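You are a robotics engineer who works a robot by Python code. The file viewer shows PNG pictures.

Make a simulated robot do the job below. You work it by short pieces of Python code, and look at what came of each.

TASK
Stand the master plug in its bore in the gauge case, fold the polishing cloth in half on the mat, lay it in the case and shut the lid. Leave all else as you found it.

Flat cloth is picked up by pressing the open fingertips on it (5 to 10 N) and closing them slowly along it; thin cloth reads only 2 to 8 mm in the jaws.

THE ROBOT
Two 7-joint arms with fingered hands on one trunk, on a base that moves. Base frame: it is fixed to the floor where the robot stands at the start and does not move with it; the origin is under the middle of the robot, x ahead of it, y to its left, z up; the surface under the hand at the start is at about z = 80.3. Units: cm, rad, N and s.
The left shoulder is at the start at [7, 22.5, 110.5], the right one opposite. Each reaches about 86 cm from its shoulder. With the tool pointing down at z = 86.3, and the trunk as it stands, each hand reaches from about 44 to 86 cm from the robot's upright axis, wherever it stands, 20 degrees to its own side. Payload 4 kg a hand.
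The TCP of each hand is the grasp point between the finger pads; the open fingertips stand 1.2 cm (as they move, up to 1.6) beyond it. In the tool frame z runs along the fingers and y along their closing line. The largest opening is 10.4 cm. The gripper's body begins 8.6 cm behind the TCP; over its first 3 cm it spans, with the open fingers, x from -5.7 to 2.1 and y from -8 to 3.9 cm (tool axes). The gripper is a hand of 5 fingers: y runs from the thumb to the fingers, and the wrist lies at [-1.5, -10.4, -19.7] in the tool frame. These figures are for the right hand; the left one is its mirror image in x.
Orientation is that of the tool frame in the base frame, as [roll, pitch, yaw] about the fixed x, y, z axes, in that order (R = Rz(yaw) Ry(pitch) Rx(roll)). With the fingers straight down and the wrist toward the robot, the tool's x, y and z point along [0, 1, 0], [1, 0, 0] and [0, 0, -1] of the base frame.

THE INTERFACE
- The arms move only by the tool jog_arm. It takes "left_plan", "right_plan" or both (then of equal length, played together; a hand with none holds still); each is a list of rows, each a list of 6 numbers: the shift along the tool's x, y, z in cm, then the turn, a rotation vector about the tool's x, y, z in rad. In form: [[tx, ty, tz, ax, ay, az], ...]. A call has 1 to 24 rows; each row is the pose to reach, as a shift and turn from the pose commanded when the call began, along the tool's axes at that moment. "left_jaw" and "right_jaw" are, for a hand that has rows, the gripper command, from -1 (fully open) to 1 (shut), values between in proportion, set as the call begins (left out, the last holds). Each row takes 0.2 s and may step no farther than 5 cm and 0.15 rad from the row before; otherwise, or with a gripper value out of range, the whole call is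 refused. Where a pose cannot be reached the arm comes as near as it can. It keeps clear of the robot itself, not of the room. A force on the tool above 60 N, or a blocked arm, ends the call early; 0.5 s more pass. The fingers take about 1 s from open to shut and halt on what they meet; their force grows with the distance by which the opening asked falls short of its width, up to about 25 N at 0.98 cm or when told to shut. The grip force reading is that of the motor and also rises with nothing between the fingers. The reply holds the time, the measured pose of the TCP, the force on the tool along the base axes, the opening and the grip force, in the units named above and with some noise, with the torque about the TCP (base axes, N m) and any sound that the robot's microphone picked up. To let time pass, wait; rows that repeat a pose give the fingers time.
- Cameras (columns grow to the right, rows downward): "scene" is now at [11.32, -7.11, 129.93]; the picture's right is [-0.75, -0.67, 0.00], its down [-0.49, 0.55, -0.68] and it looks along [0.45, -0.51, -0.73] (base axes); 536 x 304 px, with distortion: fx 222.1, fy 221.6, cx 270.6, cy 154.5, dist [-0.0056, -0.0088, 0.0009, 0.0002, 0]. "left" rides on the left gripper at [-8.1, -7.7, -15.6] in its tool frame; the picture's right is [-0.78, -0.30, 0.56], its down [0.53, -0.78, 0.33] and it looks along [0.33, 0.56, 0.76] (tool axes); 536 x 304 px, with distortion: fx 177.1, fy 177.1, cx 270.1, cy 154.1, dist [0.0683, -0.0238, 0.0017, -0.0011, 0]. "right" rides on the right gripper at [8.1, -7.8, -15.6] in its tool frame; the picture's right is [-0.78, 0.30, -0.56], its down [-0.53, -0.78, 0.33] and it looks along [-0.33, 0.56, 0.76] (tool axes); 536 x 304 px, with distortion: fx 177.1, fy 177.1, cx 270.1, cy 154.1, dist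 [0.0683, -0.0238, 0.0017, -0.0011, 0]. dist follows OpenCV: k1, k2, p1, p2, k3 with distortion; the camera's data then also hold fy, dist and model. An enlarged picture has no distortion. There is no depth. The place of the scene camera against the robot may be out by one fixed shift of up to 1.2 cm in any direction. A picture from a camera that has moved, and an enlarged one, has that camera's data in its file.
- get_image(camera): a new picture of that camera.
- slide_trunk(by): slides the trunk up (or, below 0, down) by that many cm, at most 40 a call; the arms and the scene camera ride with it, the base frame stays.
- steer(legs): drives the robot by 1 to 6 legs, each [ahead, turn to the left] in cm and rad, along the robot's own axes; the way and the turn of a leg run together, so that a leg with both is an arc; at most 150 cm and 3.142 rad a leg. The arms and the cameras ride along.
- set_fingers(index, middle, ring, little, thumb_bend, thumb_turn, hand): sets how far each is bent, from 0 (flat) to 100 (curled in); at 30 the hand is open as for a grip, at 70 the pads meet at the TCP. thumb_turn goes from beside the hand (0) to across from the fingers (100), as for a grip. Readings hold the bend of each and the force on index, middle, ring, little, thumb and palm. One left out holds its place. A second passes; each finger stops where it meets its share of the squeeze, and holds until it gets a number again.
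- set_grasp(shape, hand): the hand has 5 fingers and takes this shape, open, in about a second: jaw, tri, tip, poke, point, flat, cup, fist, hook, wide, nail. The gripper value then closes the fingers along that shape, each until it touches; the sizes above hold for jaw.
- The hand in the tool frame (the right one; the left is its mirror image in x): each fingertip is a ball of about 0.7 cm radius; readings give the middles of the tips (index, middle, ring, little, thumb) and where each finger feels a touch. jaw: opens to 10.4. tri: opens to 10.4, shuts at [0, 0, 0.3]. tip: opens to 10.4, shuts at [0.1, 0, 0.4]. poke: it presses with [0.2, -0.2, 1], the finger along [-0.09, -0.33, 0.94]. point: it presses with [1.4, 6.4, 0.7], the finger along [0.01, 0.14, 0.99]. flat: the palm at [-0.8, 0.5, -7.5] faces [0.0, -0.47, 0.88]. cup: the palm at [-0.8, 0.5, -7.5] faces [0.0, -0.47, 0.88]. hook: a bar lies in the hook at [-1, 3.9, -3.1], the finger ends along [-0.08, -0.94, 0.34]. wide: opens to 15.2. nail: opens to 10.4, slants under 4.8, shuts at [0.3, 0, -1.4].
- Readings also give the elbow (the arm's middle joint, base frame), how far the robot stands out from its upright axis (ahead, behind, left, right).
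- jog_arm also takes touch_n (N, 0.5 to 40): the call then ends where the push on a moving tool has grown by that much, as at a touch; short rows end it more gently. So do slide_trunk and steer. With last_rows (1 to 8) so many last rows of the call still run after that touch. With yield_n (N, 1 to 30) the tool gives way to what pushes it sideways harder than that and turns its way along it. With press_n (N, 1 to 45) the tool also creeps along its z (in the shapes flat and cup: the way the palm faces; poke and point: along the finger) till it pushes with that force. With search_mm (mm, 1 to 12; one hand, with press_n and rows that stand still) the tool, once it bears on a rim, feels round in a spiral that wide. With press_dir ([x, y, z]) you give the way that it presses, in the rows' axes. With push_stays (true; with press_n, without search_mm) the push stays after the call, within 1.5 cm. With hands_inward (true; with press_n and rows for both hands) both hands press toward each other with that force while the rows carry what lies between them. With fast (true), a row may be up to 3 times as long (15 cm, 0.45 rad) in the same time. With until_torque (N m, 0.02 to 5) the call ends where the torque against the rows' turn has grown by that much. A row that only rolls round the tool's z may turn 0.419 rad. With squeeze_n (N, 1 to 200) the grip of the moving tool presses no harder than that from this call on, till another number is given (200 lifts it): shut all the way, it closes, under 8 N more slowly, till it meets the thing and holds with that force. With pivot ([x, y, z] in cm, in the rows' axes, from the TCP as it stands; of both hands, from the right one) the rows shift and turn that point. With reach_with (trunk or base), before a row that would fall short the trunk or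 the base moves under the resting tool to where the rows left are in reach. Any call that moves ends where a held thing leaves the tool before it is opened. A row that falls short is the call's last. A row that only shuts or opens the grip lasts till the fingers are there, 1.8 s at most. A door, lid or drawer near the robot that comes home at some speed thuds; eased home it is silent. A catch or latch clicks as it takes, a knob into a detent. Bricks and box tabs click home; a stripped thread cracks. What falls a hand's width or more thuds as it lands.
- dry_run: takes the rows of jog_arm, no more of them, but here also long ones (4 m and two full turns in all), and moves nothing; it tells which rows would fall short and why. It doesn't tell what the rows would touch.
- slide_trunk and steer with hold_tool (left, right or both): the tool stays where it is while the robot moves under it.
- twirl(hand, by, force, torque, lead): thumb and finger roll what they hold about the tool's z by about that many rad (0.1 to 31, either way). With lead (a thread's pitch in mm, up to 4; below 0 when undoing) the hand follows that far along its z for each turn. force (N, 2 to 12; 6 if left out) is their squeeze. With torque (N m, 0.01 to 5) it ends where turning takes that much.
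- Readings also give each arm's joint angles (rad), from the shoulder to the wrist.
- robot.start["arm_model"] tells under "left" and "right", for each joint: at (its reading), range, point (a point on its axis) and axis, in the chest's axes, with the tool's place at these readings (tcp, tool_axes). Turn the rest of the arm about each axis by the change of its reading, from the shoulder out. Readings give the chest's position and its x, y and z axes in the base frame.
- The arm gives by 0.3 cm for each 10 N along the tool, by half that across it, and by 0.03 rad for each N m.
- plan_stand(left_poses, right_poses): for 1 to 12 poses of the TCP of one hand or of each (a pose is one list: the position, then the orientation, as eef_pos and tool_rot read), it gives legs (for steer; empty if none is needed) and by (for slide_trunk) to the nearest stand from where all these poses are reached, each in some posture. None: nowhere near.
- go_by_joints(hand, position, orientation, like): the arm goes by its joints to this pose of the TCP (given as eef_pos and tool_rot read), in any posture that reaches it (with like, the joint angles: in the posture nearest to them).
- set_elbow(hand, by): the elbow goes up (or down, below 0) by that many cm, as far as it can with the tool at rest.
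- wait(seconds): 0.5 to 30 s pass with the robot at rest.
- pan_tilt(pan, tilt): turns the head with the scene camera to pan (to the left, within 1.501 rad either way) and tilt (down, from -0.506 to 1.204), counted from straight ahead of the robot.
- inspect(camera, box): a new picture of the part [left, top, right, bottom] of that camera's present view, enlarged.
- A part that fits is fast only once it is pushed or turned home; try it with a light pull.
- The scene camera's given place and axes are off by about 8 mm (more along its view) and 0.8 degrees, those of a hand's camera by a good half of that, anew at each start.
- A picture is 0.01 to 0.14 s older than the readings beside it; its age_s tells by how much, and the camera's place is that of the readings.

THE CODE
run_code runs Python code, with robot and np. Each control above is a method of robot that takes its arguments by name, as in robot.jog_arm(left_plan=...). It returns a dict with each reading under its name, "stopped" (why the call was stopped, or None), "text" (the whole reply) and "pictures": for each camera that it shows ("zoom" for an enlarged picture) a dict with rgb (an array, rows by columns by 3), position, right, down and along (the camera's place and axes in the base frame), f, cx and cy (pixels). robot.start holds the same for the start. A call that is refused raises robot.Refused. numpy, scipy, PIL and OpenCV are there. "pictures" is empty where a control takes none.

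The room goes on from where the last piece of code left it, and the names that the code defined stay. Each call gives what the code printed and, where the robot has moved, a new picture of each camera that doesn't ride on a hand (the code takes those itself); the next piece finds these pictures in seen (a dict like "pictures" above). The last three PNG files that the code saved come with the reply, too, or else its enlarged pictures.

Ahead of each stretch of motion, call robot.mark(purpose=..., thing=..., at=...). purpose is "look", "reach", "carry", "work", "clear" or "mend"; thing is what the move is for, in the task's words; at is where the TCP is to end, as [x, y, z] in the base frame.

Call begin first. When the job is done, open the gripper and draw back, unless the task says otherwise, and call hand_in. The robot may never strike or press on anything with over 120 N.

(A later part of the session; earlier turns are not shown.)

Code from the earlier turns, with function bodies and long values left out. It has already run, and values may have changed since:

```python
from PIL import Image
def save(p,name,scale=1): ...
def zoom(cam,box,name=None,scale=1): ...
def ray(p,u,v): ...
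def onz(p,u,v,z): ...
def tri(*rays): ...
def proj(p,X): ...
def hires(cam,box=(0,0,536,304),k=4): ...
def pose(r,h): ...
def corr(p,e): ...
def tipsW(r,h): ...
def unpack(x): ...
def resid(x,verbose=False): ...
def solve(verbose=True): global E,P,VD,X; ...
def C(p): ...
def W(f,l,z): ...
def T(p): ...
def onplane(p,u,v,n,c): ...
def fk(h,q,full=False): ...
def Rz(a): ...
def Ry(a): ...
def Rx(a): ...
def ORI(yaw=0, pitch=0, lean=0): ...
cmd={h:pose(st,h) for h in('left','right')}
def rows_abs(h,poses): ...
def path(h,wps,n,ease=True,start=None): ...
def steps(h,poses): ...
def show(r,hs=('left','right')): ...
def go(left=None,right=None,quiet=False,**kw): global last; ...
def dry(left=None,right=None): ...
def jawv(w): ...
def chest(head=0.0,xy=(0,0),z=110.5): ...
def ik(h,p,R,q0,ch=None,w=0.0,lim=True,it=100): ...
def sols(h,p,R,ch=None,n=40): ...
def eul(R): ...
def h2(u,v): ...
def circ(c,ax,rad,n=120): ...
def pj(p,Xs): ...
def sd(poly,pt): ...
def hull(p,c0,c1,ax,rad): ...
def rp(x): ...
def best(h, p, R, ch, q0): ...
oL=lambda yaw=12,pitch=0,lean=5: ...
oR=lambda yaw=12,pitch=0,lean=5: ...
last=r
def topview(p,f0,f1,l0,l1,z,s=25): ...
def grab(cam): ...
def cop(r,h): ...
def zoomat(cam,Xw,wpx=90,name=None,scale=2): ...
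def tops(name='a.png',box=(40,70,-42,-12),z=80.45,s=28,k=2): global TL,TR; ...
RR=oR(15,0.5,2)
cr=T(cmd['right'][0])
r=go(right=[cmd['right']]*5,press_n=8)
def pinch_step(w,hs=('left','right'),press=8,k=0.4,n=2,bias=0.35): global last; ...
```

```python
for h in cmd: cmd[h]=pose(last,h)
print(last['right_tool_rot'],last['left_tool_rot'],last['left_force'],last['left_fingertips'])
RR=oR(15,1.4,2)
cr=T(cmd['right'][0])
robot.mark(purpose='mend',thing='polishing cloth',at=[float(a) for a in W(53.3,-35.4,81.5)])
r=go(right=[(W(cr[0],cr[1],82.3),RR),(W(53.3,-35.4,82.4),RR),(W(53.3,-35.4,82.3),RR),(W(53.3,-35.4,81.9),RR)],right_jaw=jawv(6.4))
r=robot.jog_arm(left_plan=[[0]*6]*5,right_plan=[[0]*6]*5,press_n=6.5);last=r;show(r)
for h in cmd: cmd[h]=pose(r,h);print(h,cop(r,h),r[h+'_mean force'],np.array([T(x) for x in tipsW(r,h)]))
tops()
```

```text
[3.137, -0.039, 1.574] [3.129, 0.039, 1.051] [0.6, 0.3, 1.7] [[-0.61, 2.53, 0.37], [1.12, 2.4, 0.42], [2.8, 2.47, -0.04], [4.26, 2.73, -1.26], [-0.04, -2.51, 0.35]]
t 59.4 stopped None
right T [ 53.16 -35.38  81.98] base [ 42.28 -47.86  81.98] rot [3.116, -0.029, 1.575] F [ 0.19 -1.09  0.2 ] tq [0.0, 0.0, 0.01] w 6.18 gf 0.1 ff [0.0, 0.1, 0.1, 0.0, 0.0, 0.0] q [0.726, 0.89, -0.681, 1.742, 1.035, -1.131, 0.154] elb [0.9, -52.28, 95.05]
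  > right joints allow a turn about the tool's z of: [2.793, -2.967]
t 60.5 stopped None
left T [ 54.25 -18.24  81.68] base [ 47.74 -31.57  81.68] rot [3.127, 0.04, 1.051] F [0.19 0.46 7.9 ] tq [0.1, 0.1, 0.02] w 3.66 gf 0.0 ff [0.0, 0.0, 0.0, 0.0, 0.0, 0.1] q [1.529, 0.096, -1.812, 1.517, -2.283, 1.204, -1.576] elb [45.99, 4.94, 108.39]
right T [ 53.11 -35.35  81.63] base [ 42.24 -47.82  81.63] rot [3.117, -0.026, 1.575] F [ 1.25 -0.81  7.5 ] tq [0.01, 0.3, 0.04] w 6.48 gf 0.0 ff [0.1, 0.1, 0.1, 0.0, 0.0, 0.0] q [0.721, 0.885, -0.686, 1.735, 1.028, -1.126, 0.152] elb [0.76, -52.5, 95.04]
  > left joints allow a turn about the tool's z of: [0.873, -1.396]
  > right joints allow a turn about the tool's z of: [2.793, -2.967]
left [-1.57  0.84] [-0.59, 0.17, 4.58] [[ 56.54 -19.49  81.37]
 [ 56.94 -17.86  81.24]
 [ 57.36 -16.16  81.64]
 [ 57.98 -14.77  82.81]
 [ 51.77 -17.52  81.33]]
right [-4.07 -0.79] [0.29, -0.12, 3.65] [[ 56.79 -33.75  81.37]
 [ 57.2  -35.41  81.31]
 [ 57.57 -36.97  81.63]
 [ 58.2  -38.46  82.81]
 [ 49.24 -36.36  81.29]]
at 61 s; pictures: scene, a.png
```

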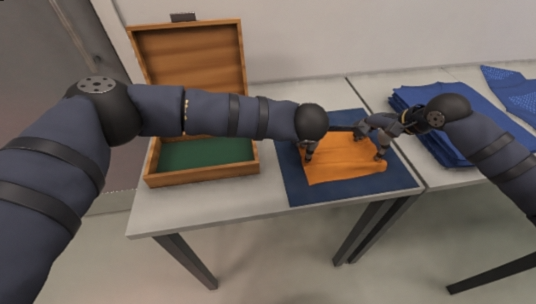

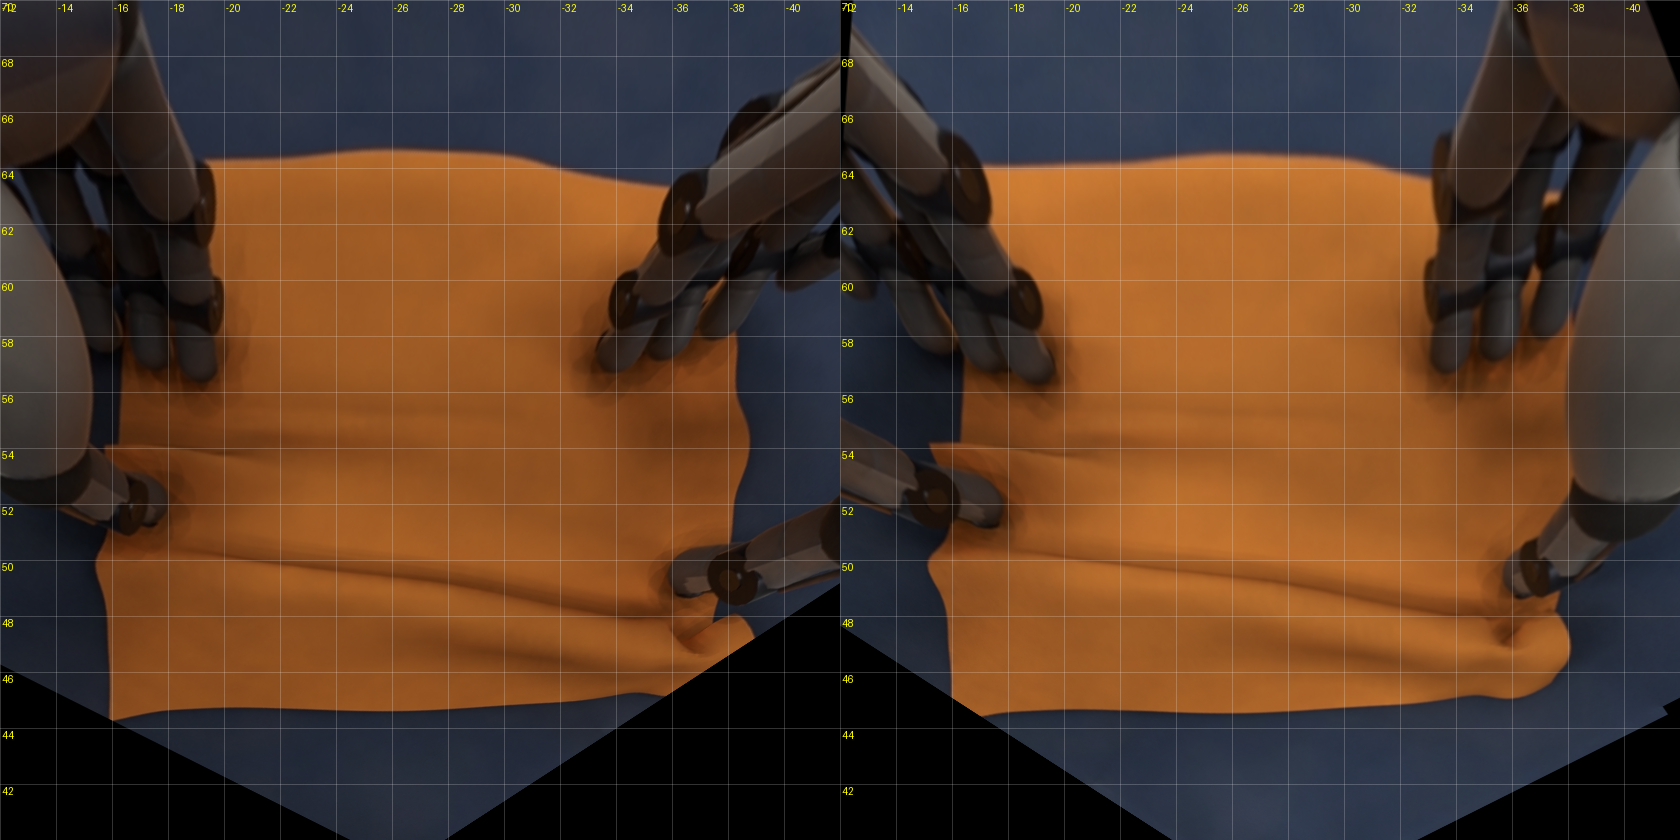

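```python
robot.mark(purpose='work',thing='polishing cloth',at=[float(a) for a in cmd['right'][0]])
r=robot.jog_arm(left_plan=[[0]*6]*7,right_plan=[[0]*6]*7,press_n=7,left_jaw=1,right_jaw=1);last=r;show(r)
for h in cmd: cmd[h]=pose(r,h);print(h,r[h+'_mean force'] if h+'_mean force' in r else '',r[h+'_fingertips'])
tops()
z1=zoomat('left',cmd['right'][0]+W(0,0,0),170,'b.png');z2=zoomat('right',cmd['left'][0]+W(0,0,0),170,'c.png')
```

```text
t 64.3 stopped None
left T [ 54.22 -18.28  81.45] base [ 47.7  -31.61  81.45] rot [3.122, 0.04, 1.05] F [-0.63  0.04  6.9 ] tq [0.02, -0.02, -0.03] w 0.01 gf 24.6 ff [0.0, 0.1, 0.1, 0.1, 0.1, 0.0] q [1.525, 0.094, -1.813, 1.518, -2.292, 1.201, -1.571] elb [46.03, 5.07, 108.37]
right T [ 53.03 -35.25  81.37] base [ 42.18 -47.7   81.37] rot [3.11, -0.025, 1.576] F [-1.95  0.72  7.6 ] tq [-0.04, 0.07, 0.04] w 0.04 gf 24.7 ff [0.0, 0.0, 0.0, 0.1, 0.0, 0.1] q [0.71, 0.887, -0.686, 1.74, 1.019, -1.112, 0.155] elb [0.96, -52.27, 95.05]
  > left joints allow a turn about the tool's z of: [0.873, -1.222]
  > right joints allow a turn about the tool's z of: [2.793, -2.967]
left [-2.26, 0.56, 6.83] [[-0.57, 0.06, 0.33], [1.14, 0.3, 0.09], [2.83, -0.06, 0.03], [4.36, 0.2, -1.23], [0.11, -0.8, 0.15]]
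right [-0.95, 0.45, 6.08] [[0.55, -0.56, 0.02], [-1.16, -0.51, 0.23], [-2.78, -0.14, 0.03], [-4.32, 0.21, -1.2], [-0.07, -0.99, 0.01]]
at 66 s; pictures: scene, a.png, b.png, c.png
```

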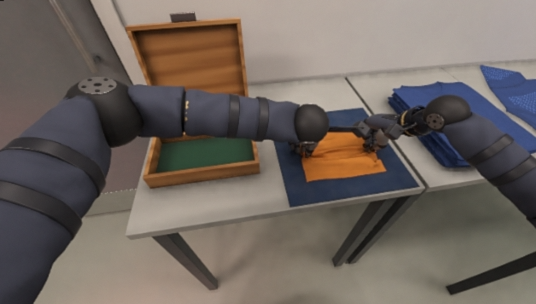

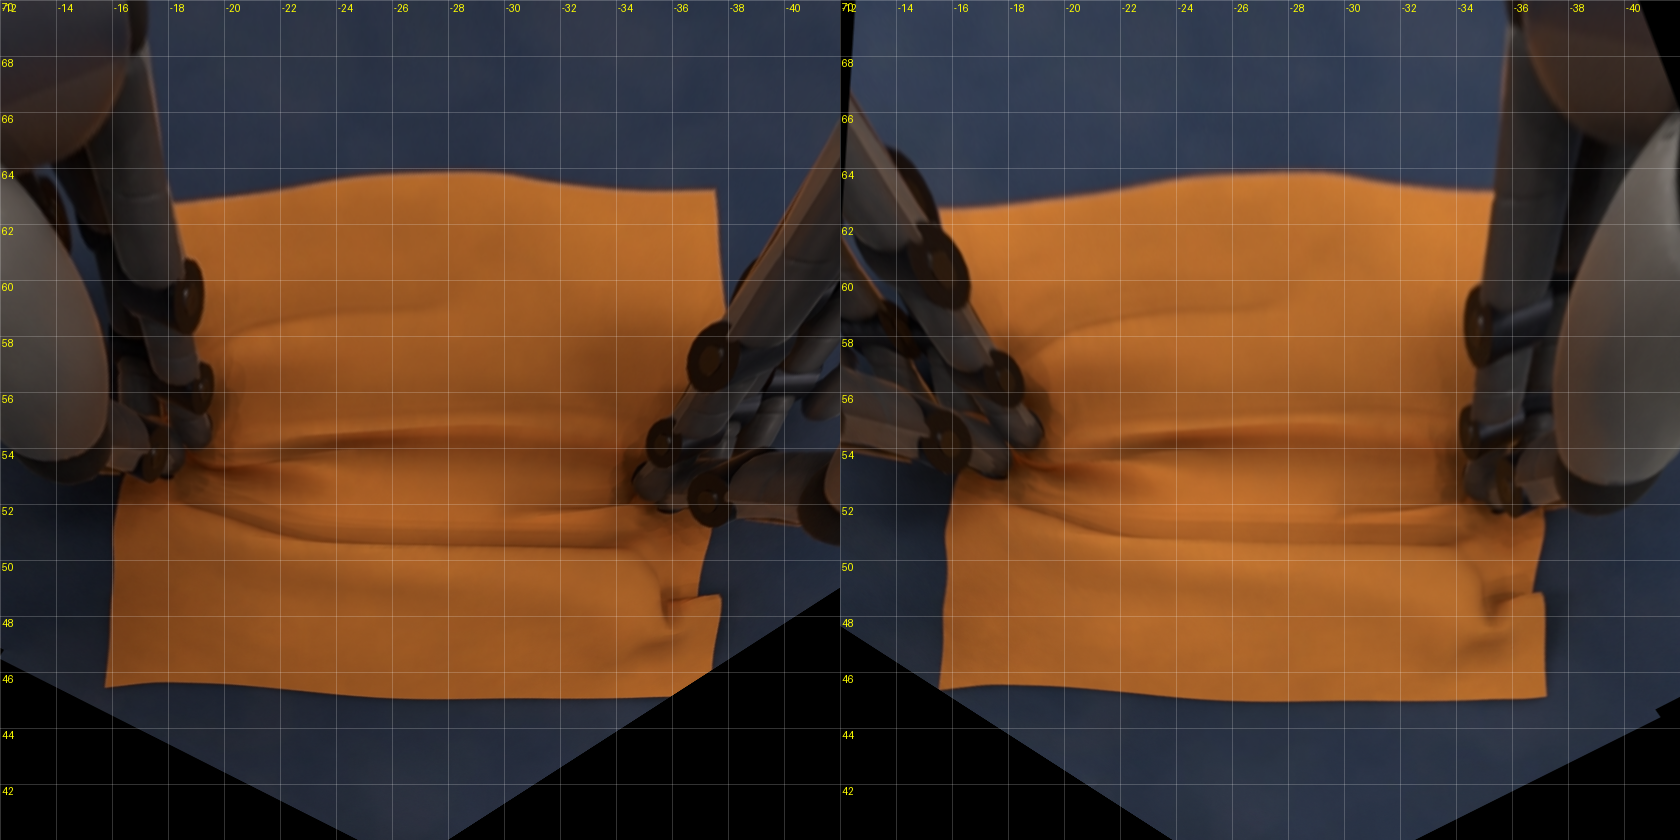

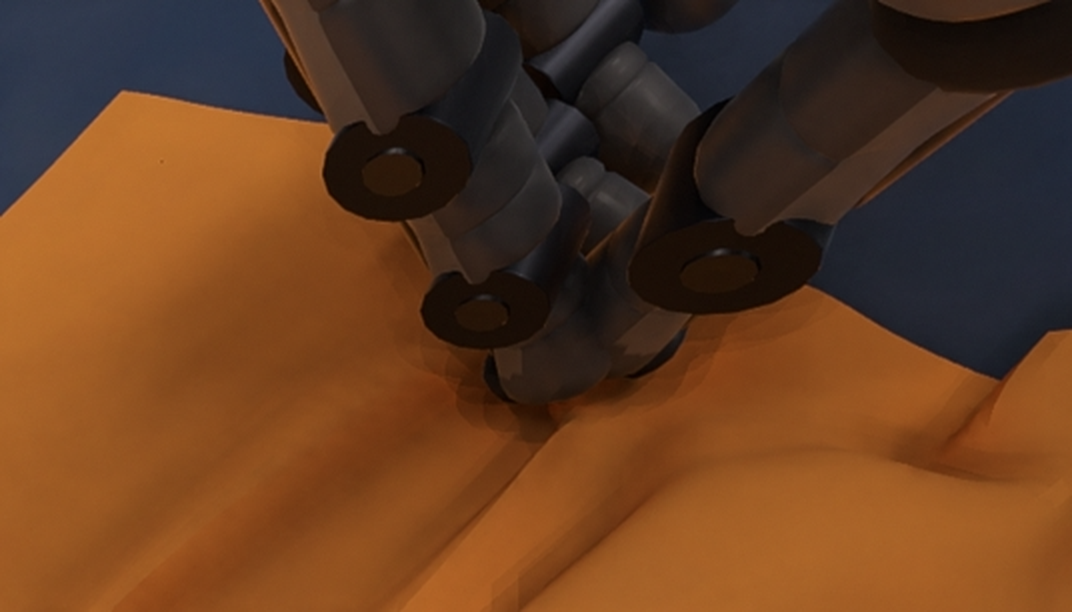

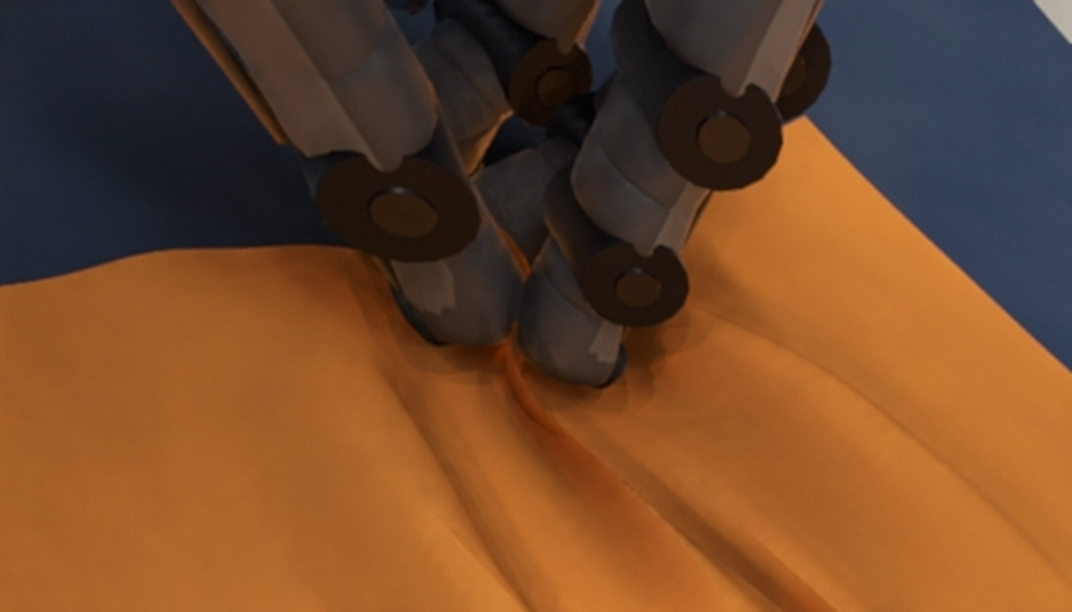

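```python
rows=[[0,0,-z,0,0,0] for z in (0.4,1.0,1.8,2.6,3.2)]
robot.mark(purpose='work',thing='polishing cloth',at=[float(a) for a in cmd['right'][0]+[0,0,3]])
r=robot.jog_arm(left_plan=rows,right_plan=rows);last=r;show(r)
for h in cmd: cmd[h]=pose(r,h);print(h,r[h+'_fingertips'])
z3=zoomat('scene',W(54,-27,82),150,'a.png')
z1=zoomat('left',cmd['right'][0]+W(0,0,-2),220,'b.png');z2=zoomat('right',cmd['left'][0]+W(0,0,-2),220,'c.png')
```

```text
t 67.5 stopped stopped in row 5 (right hand): the held thing left the tool; the commanded pose is now the measured one
left T [ 54.45 -18.3   83.19] base [ 47.92 -31.68  83.19] rot [3.128, 0.038, 1.052] F [ 0.01 -0.82  0.  ] tq [-0.05, 0.04, 0.01] w 0.0 gf 24.8 ff [0.0, 0.1, 0.0, 0.1, 0.0, 0.0] q [1.56, 0.105, -1.792, 1.538, -2.253, 1.223, -1.588] elb [46.45, 5.28, 109.69]
right T [ 53.1  -35.51  83.22] base [ 42.19 -47.97  83.22] rot [3.113, -0.024, 1.575] F [-0.3   0.34 -0.4 ] tq [0.01, 0.01, 0.02] w 0.04 gf 25.4 ff [0.1, 0.0, 0.0, 0.0, 0.0, 0.1] q [0.742, 0.895, -0.672, 1.756, 1.042, -1.155, 0.161] elb [1.31, -52.86, 95.36]
  > left joints allow a turn about the tool's z of: [0.873, -1.396]
  > right joints allow a turn about the tool's z of: [2.793, -2.967]
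  > stopped in row 5 (right hand): the held thing left the tool; the commanded pose is now the measured one
left [[-0.64, 0.22, 0.41], [1.18, 0.22, 0.19], [2.83, -0.06, 0.03], [4.36, 0.2, -1.23], [0.01, -0.8, 0.13]]
right [[0.53, -0.39, 0.07], [-0.96, -0.17, 0.09], [-2.76, 0.28, -0.03], [-4.2, 0.51, -1.23], [-0.2, -0.33, -0.19]]
at 68 s; pictures: scene, a.png, b.png, c.png
```

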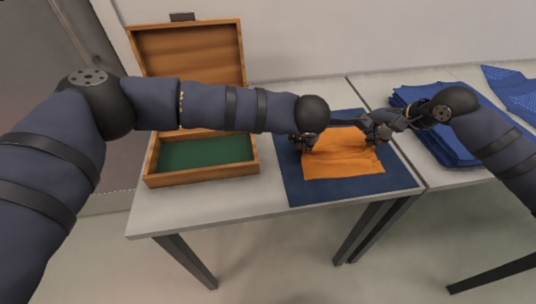

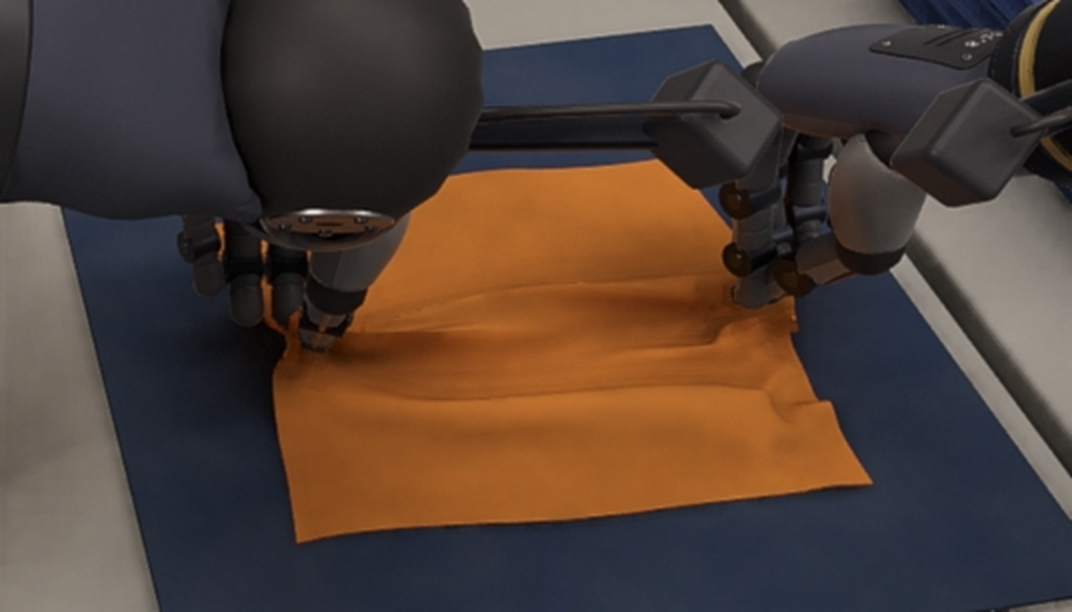

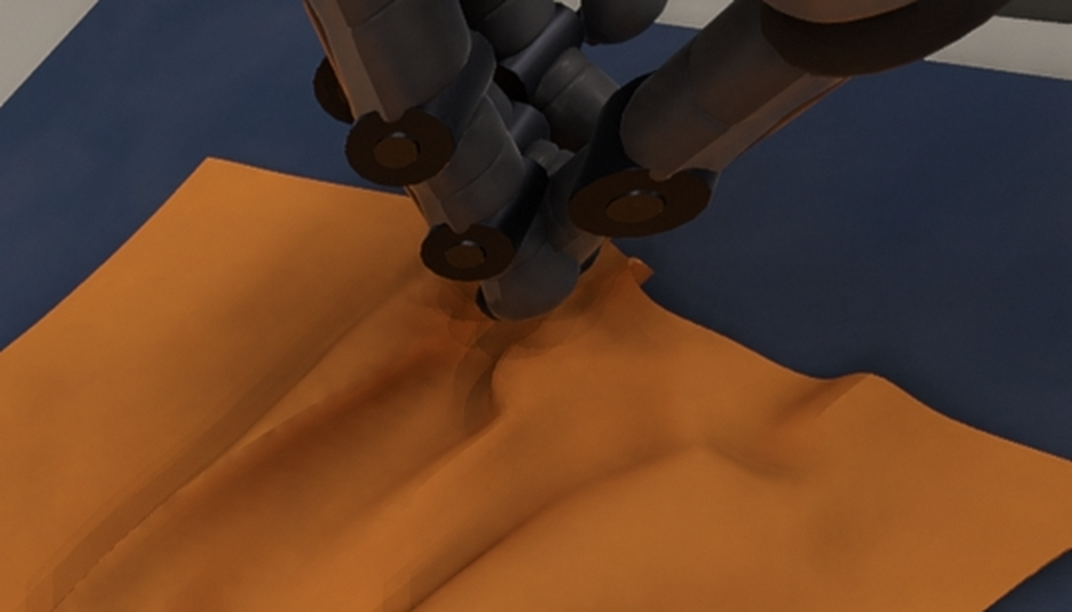

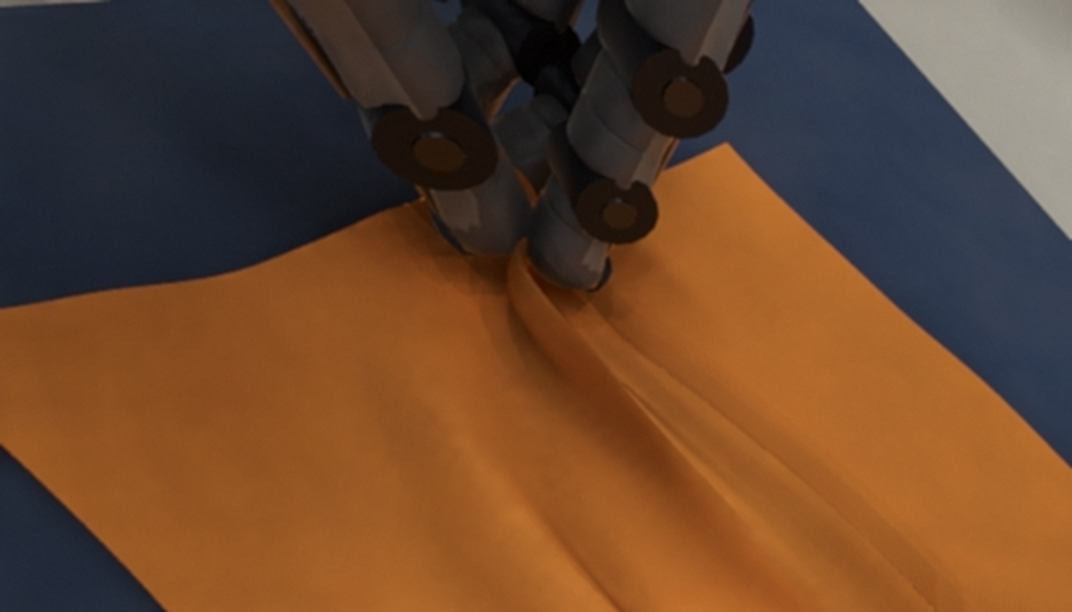

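```python
tops(k=3,s=30)
HS7=hires('scene',box=(290,115,400,190),k=6)
Image.fromarray(topview(C(HS7),40,70,-42,-12,80.45,30)).save('b.png')
z1=zoomat('left',W(52,-36.5,81),130,'c.png')
```

```text
at 68 s; pictures: a.png, b.png, c.png
```

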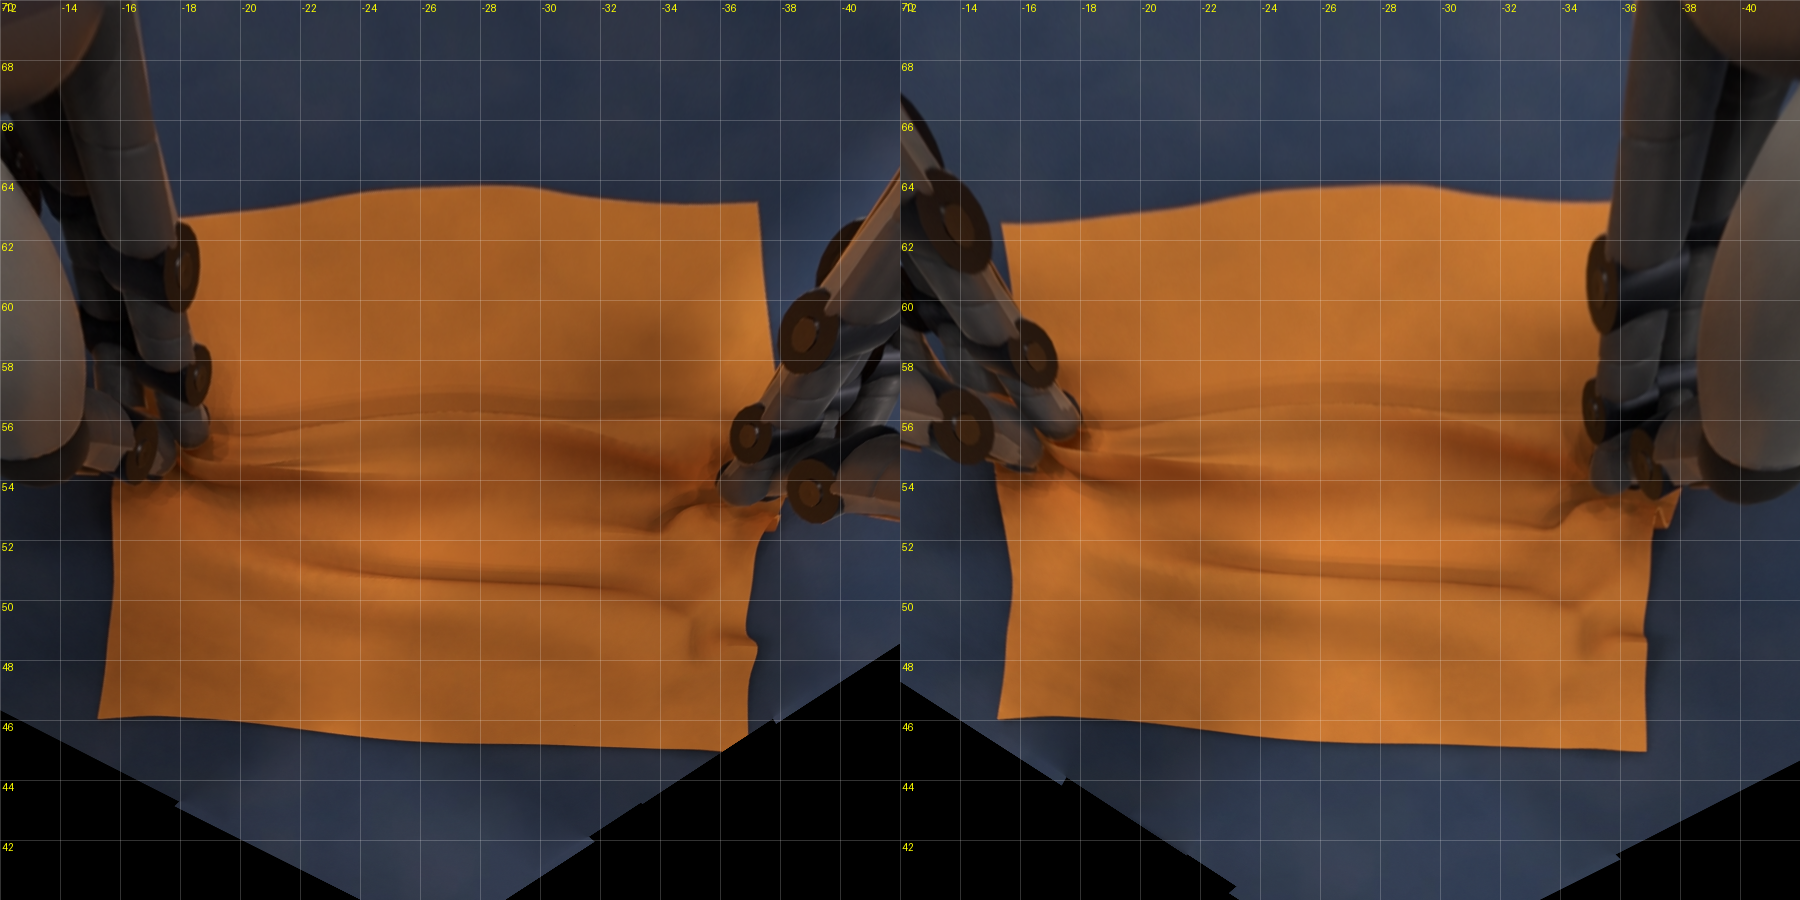

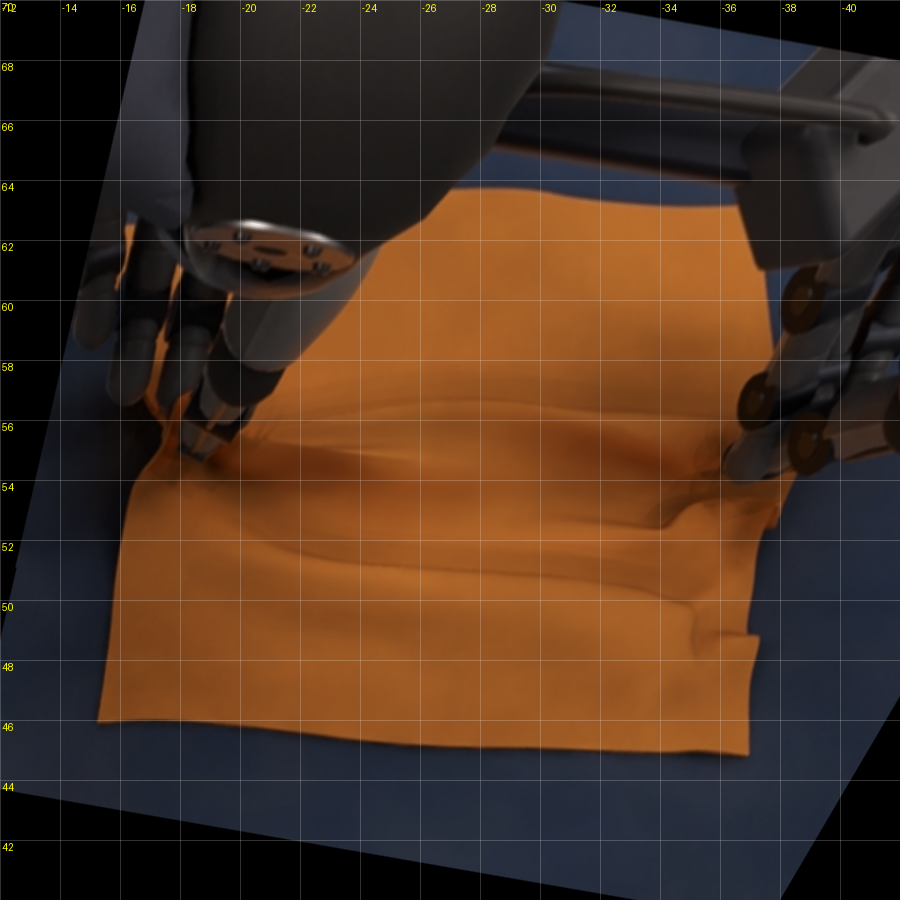

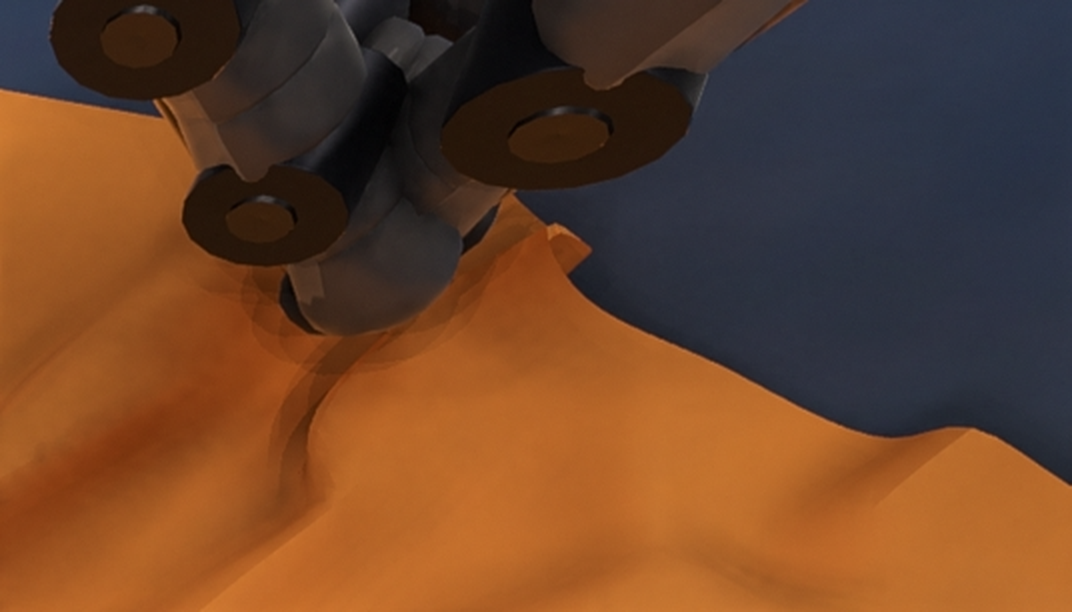

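```python
RR=oR(15,0.7,1.5)
cr=T(cmd['right'][0])
robot.mark(purpose='mend',thing='polishing cloth',at=[float(a) for a in W(53.55,-35.3,81.5)])
r=go(right=[(W(53.3,-35.4,83.3),RR),(W(53.6,-35.3,83.2),RR),(W(53.65,-35.3,82.6),RR),(W(53.65,-35.3,81.9),RR)],right_jaw=jawv(4.6),quiet=True)
r=robot.jog_arm(right_plan=[[0]*6]*6,press_n=7.5);last=r;show(r)
h='right';cmd[h]=pose(r,h);print(h,cop(r,h),r[h+'_mean force'],np.array([T(x) for x in tipsW(r,h)]))
tops()
```

```text
t 70.3 stopped None
left T [ 54.27 -18.15  83.27] base [ 47.78 -31.49  83.27] rot [3.127, 0.038, 1.052] F [ 0.03 -0.51  0.8 ] tq [-0.02, 0.02, 0.01] w 0.0 gf 25.2 ff [0.1, 0.2, 0.0, 0.0, 0.0, 0.0] q [1.56, 0.105, -1.792, 1.538, -2.253, 1.225, -1.588] elb [46.31, 5.32, 109.84]
right T [ 53.76 -35.24  81.72] base [ 42.89 -47.88  81.72] rot [3.132, -0.024, 1.574] F [-1.25  0.81  6.8 ] tq [0.02, 0.21, -0.01] w 4.64 gf 0.1 ff [0.0, 0.0, 0.0, 0.0, 0.0, 0.0] q [0.742, 0.862, -0.693, 1.71, 1.023, -1.148, 0.147] elb [1.86, -52.21, 95.08]
  > right joints allow a turn about the tool's z of: [2.967, -2.793]
right [-2.88 -0.63] [-0.41, 0.16, 5.68] [[ 56.52 -33.94  81.32]
 [ 56.95 -35.46  81.33]
 [ 57.49 -37.15  81.66]
 [ 58.02 -38.52  82.86]
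 [ 50.69 -36.07  81.42]]
at 70 s; pictures: scene, a.png
```

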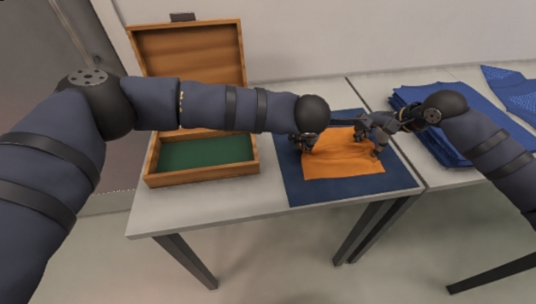

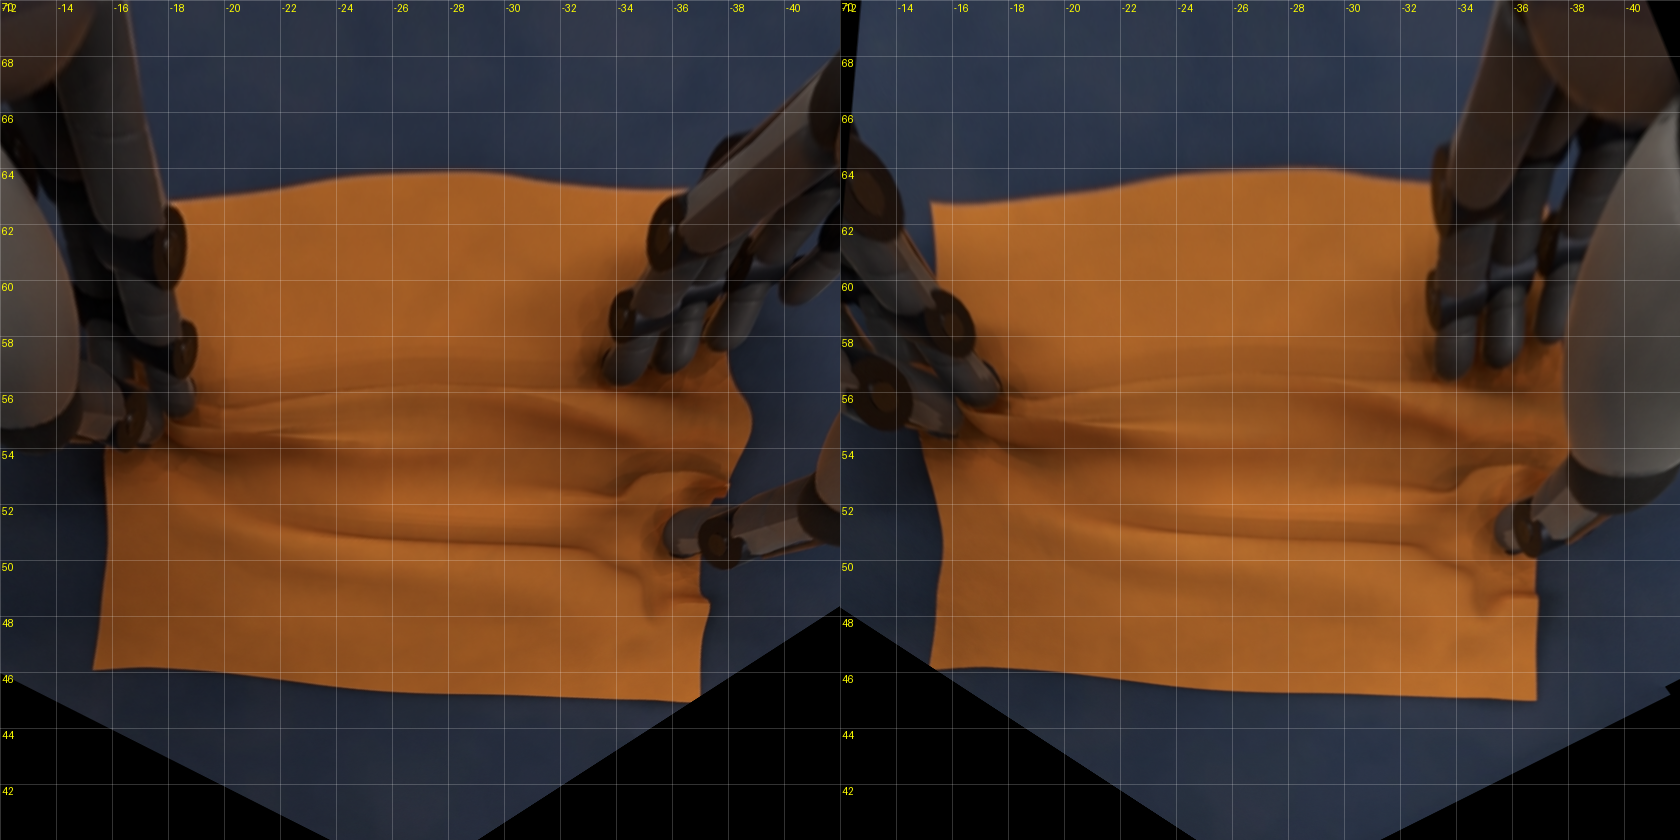

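```python
r=robot.jog_arm(right_plan=[[0,0,0,float(np.radians(1.1)),0,0]]*5,press_n=8);last=r;show(r,['right'])
h='right';cmd[h]=pose(r,h);print(h,cop(r,h),r[h+'_mean force'],np.array([T(x) for x in tipsW(r,h)]))
```

```text
t 71.7 stopped None
right T [ 53.76 -35.23  81.69] base [ 42.9  -47.87  81.69] rot [-3.139, -0.024, 1.572] F [-1.01 -0.89  7.4 ] tq [-0.02, 0.0, -0.03] w 4.65 gf 0.0 ff [0.0, 0.1, 0.0, 0.0, 0.0, 0.0] q [0.752, 0.855, -0.698, 1.703, 1.021, -1.164, 0.147] elb [2.1, -52.16, 95.13]
  > right joints allow a turn about the tool's z of: [2.967, -2.793]
right [ 0.21 -0.14] [-0.72, 0.49, 7.81] [[ 56.6  -33.98  81.28]
 [ 56.95 -35.46  81.27]
 [ 57.49 -37.14  81.59]
 [ 58.04 -38.51  82.79]
 [ 50.76 -36.03  81.39]]
at 72 s; pictures: scene
```

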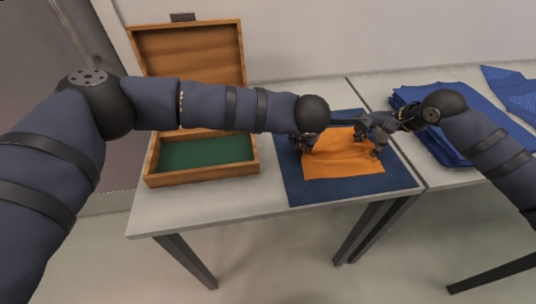

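```python
robot.mark(purpose='work',thing='polishing cloth',at=[float(a) for a in cmd['right'][0]])
r=robot.jog_arm(right_plan=[[0]*6]*7,press_n=7.5,right_jaw=1);last=r;show(r)
h='right';cmd[h]=pose(r,h);print(h,r[h+'_fingertips'])
tops()
z1=zoomat('left',cmd['right'][0]+W(0,0,0),150,'b.png');z3=zoomat('scene',cmd['right'][0],60,'c.png')
```

```text
t 73.9 stopped None
left T [ 54.3  -18.08  83.25] base [ 47.83 -31.43  83.25] rot [3.128, 0.038, 1.052] F [-0.1   0.39  0.4 ] tq [0.02, 0.02, -0.01] w 0.0 gf 25.1 ff [0.1, 0.0, 0.0, 0.0, 0.0, 0.0] q [1.56, 0.105, -1.792, 1.538, -2.253, 1.225, -1.588] elb [46.6, 5.3, 109.65]
right T [ 53.96 -35.12  81.49] base [ 43.12 -47.81  81.49] rot [3.139, -0.023, 1.574] F [ 3.3  -0.36  4.5 ] tq [0.0, -0.09, 0.02] w 1.93 gf 25.1 ff [0.1, 0.0, 0.1, 0.0, 0.1, 0.0] q [0.749, 0.855, -0.696, 1.703, 1.021, -1.157, 0.147] elb [2.18, -51.85, 94.61]
  > right joints allow a turn about the tool's z of: [2.967, -2.793]
right [[0.67, 0.25, 0.31], [-1.14, 2.48, 0.26], [-2.8, 0.98, -0.05], [-4.28, 1.34, -1.23], [0.11, -1.12, 0.06]]
at 75 s; pictures: scene, a.png, b.png, c.png
```

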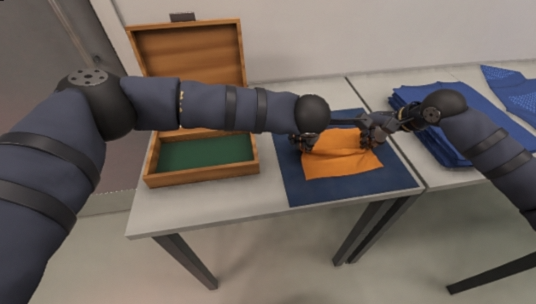

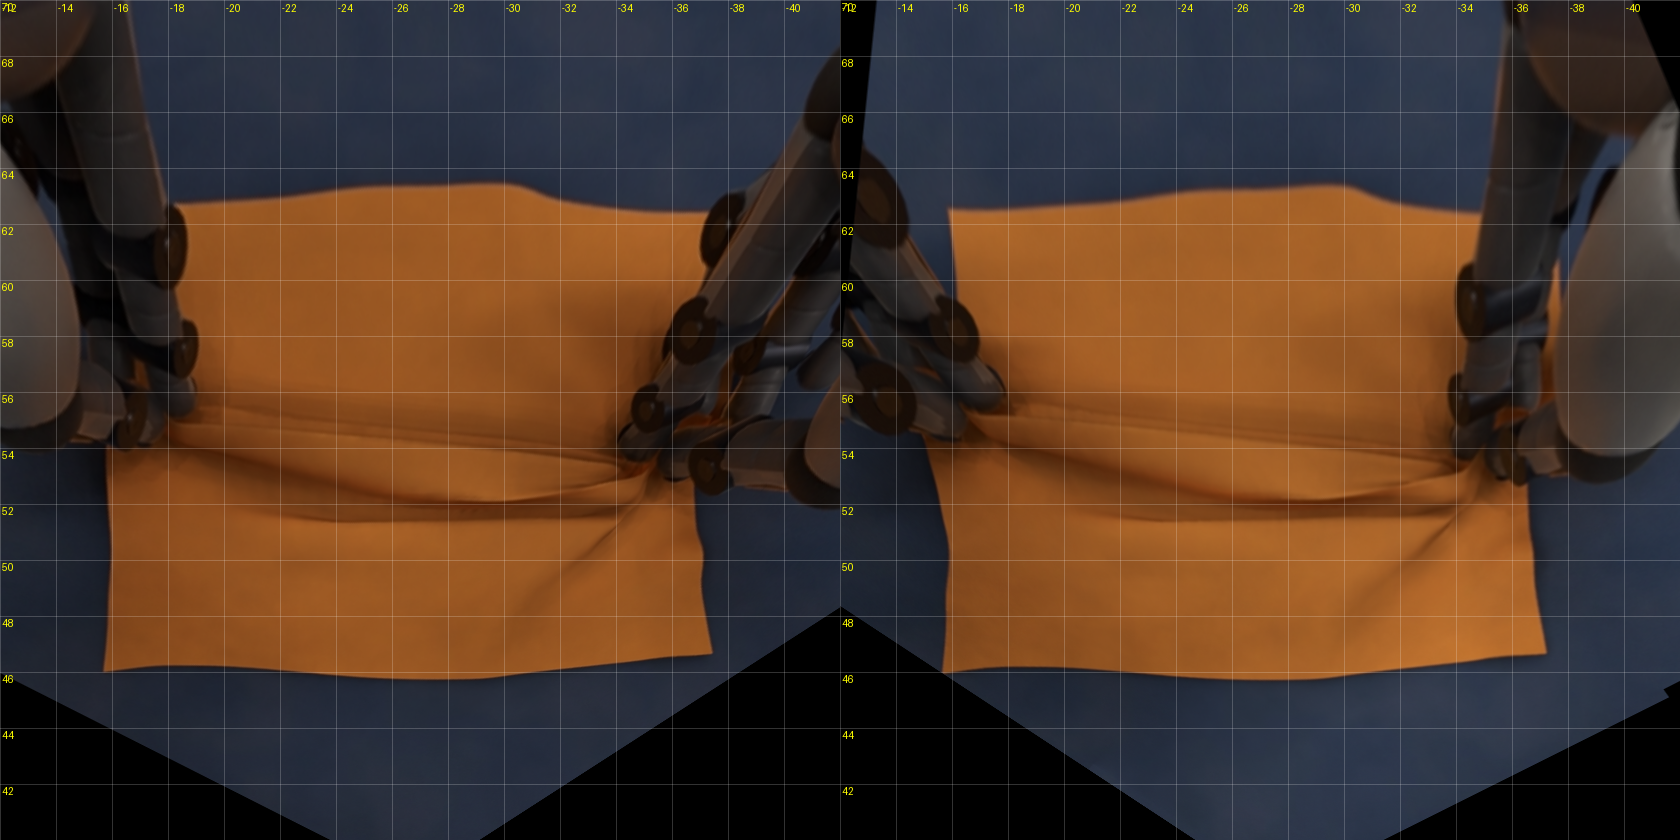

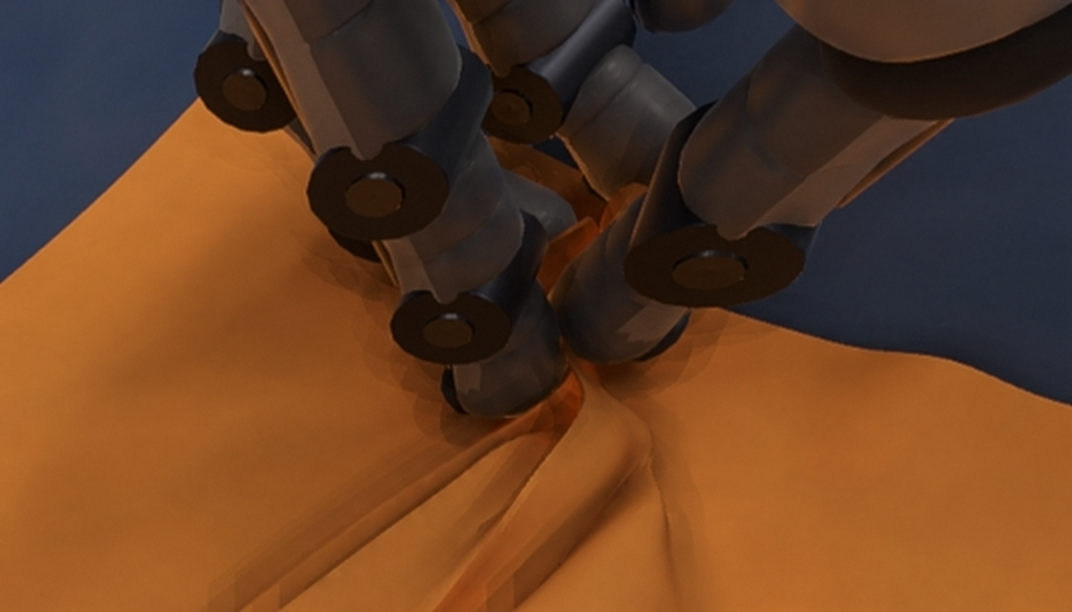

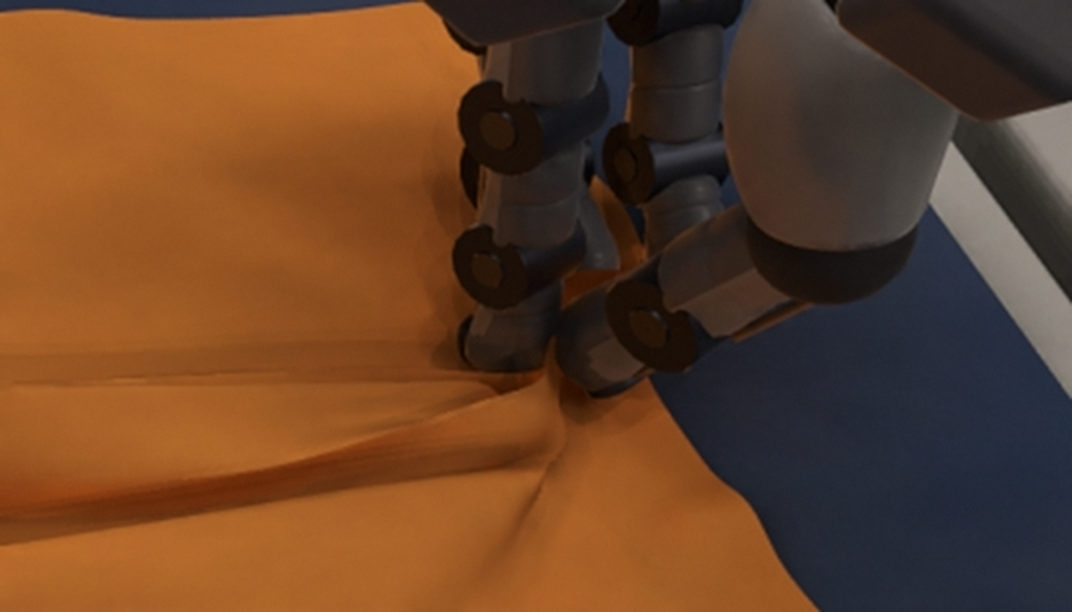

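```python
RL=oL(15,0.9,2);RR=oR(15,0.5,2)
cl,cr=T(cmd['left'][0]),T(cmd['right'][0])
zs=[81.9,82.4,83.0,83.8,84.8,85.8,86.5]
pr=[(W(cr[0],cr[1],z),RR) for z in zs];pl=[(W(cl[0],cl[1],max(z,cl[2])),RL) for z in zs]
robot.mark(purpose='work',thing='polishing cloth',at=[float(a) for a in pr[-1][0]])
r=go(left=pl,right=pr)
for h in cmd: print(h,r[h+'_fingertips'])
z3=zoomat('scene',W(54,-27,83),150,'a.png')
z1=zoomat('left',cmd['right'][0]+W(0,0,-2),220,'b.png');z2=zoomat('right',cmd['left'][0]+W(0,0,-2),220,'c.png')
```

```text
t 76.5 stopped None
left T [ 54.41 -18.2   86.61] base [ 47.9  -31.58  86.61] rot [3.126, 0.03, 1.053] F [ 0.13 -0.9   0.2 ] tq [0.0, 0.0, 0.0] w 0.0 gf 25.2 ff [0.0, 0.1, 0.0, 0.0, 0.0, 0.1] q [1.616, 0.106, -1.758, 1.553, -2.192, 1.267, -1.62] elb [46.46, 5.23, 111.4]
right T [ 53.77 -35.14  86.11] base [ 42.93 -47.78  86.11] rot [3.139, -0.034, 1.571] F [-0.86  0.5  -0.5 ] tq [-0.02, 0.02, -0.03] w 0.28 gf 24.9 ff [0.1, 0.1, 0.0, 0.1, 0.0, 0.1] q [0.826, 0.866, -0.668, 1.737, 1.073, -1.257, 0.166] elb [2.67, -52.62, 96.33]
  > left joints allow a turn about the tool's z of: [0.873, -1.396]
  > right joints allow a turn about the tool's z of: [2.967, -2.793]
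left [[-0.64, 0.22, 0.41], [1.18, 0.22, 0.19], [2.83, -0.06, 0.03], [4.36, 0.2, -1.23], [0.01, -0.8, 0.13]]
right [[0.69, 0.35, 0.47], [-1.08, 0.91, 0.17], [-2.81, 0.09, 0.08], [-4.31, 0.27, -1.3], [-0.39, -0.37, -0.01]]
at 77 s; pictures: scene, a.png, b.png, c.png
```

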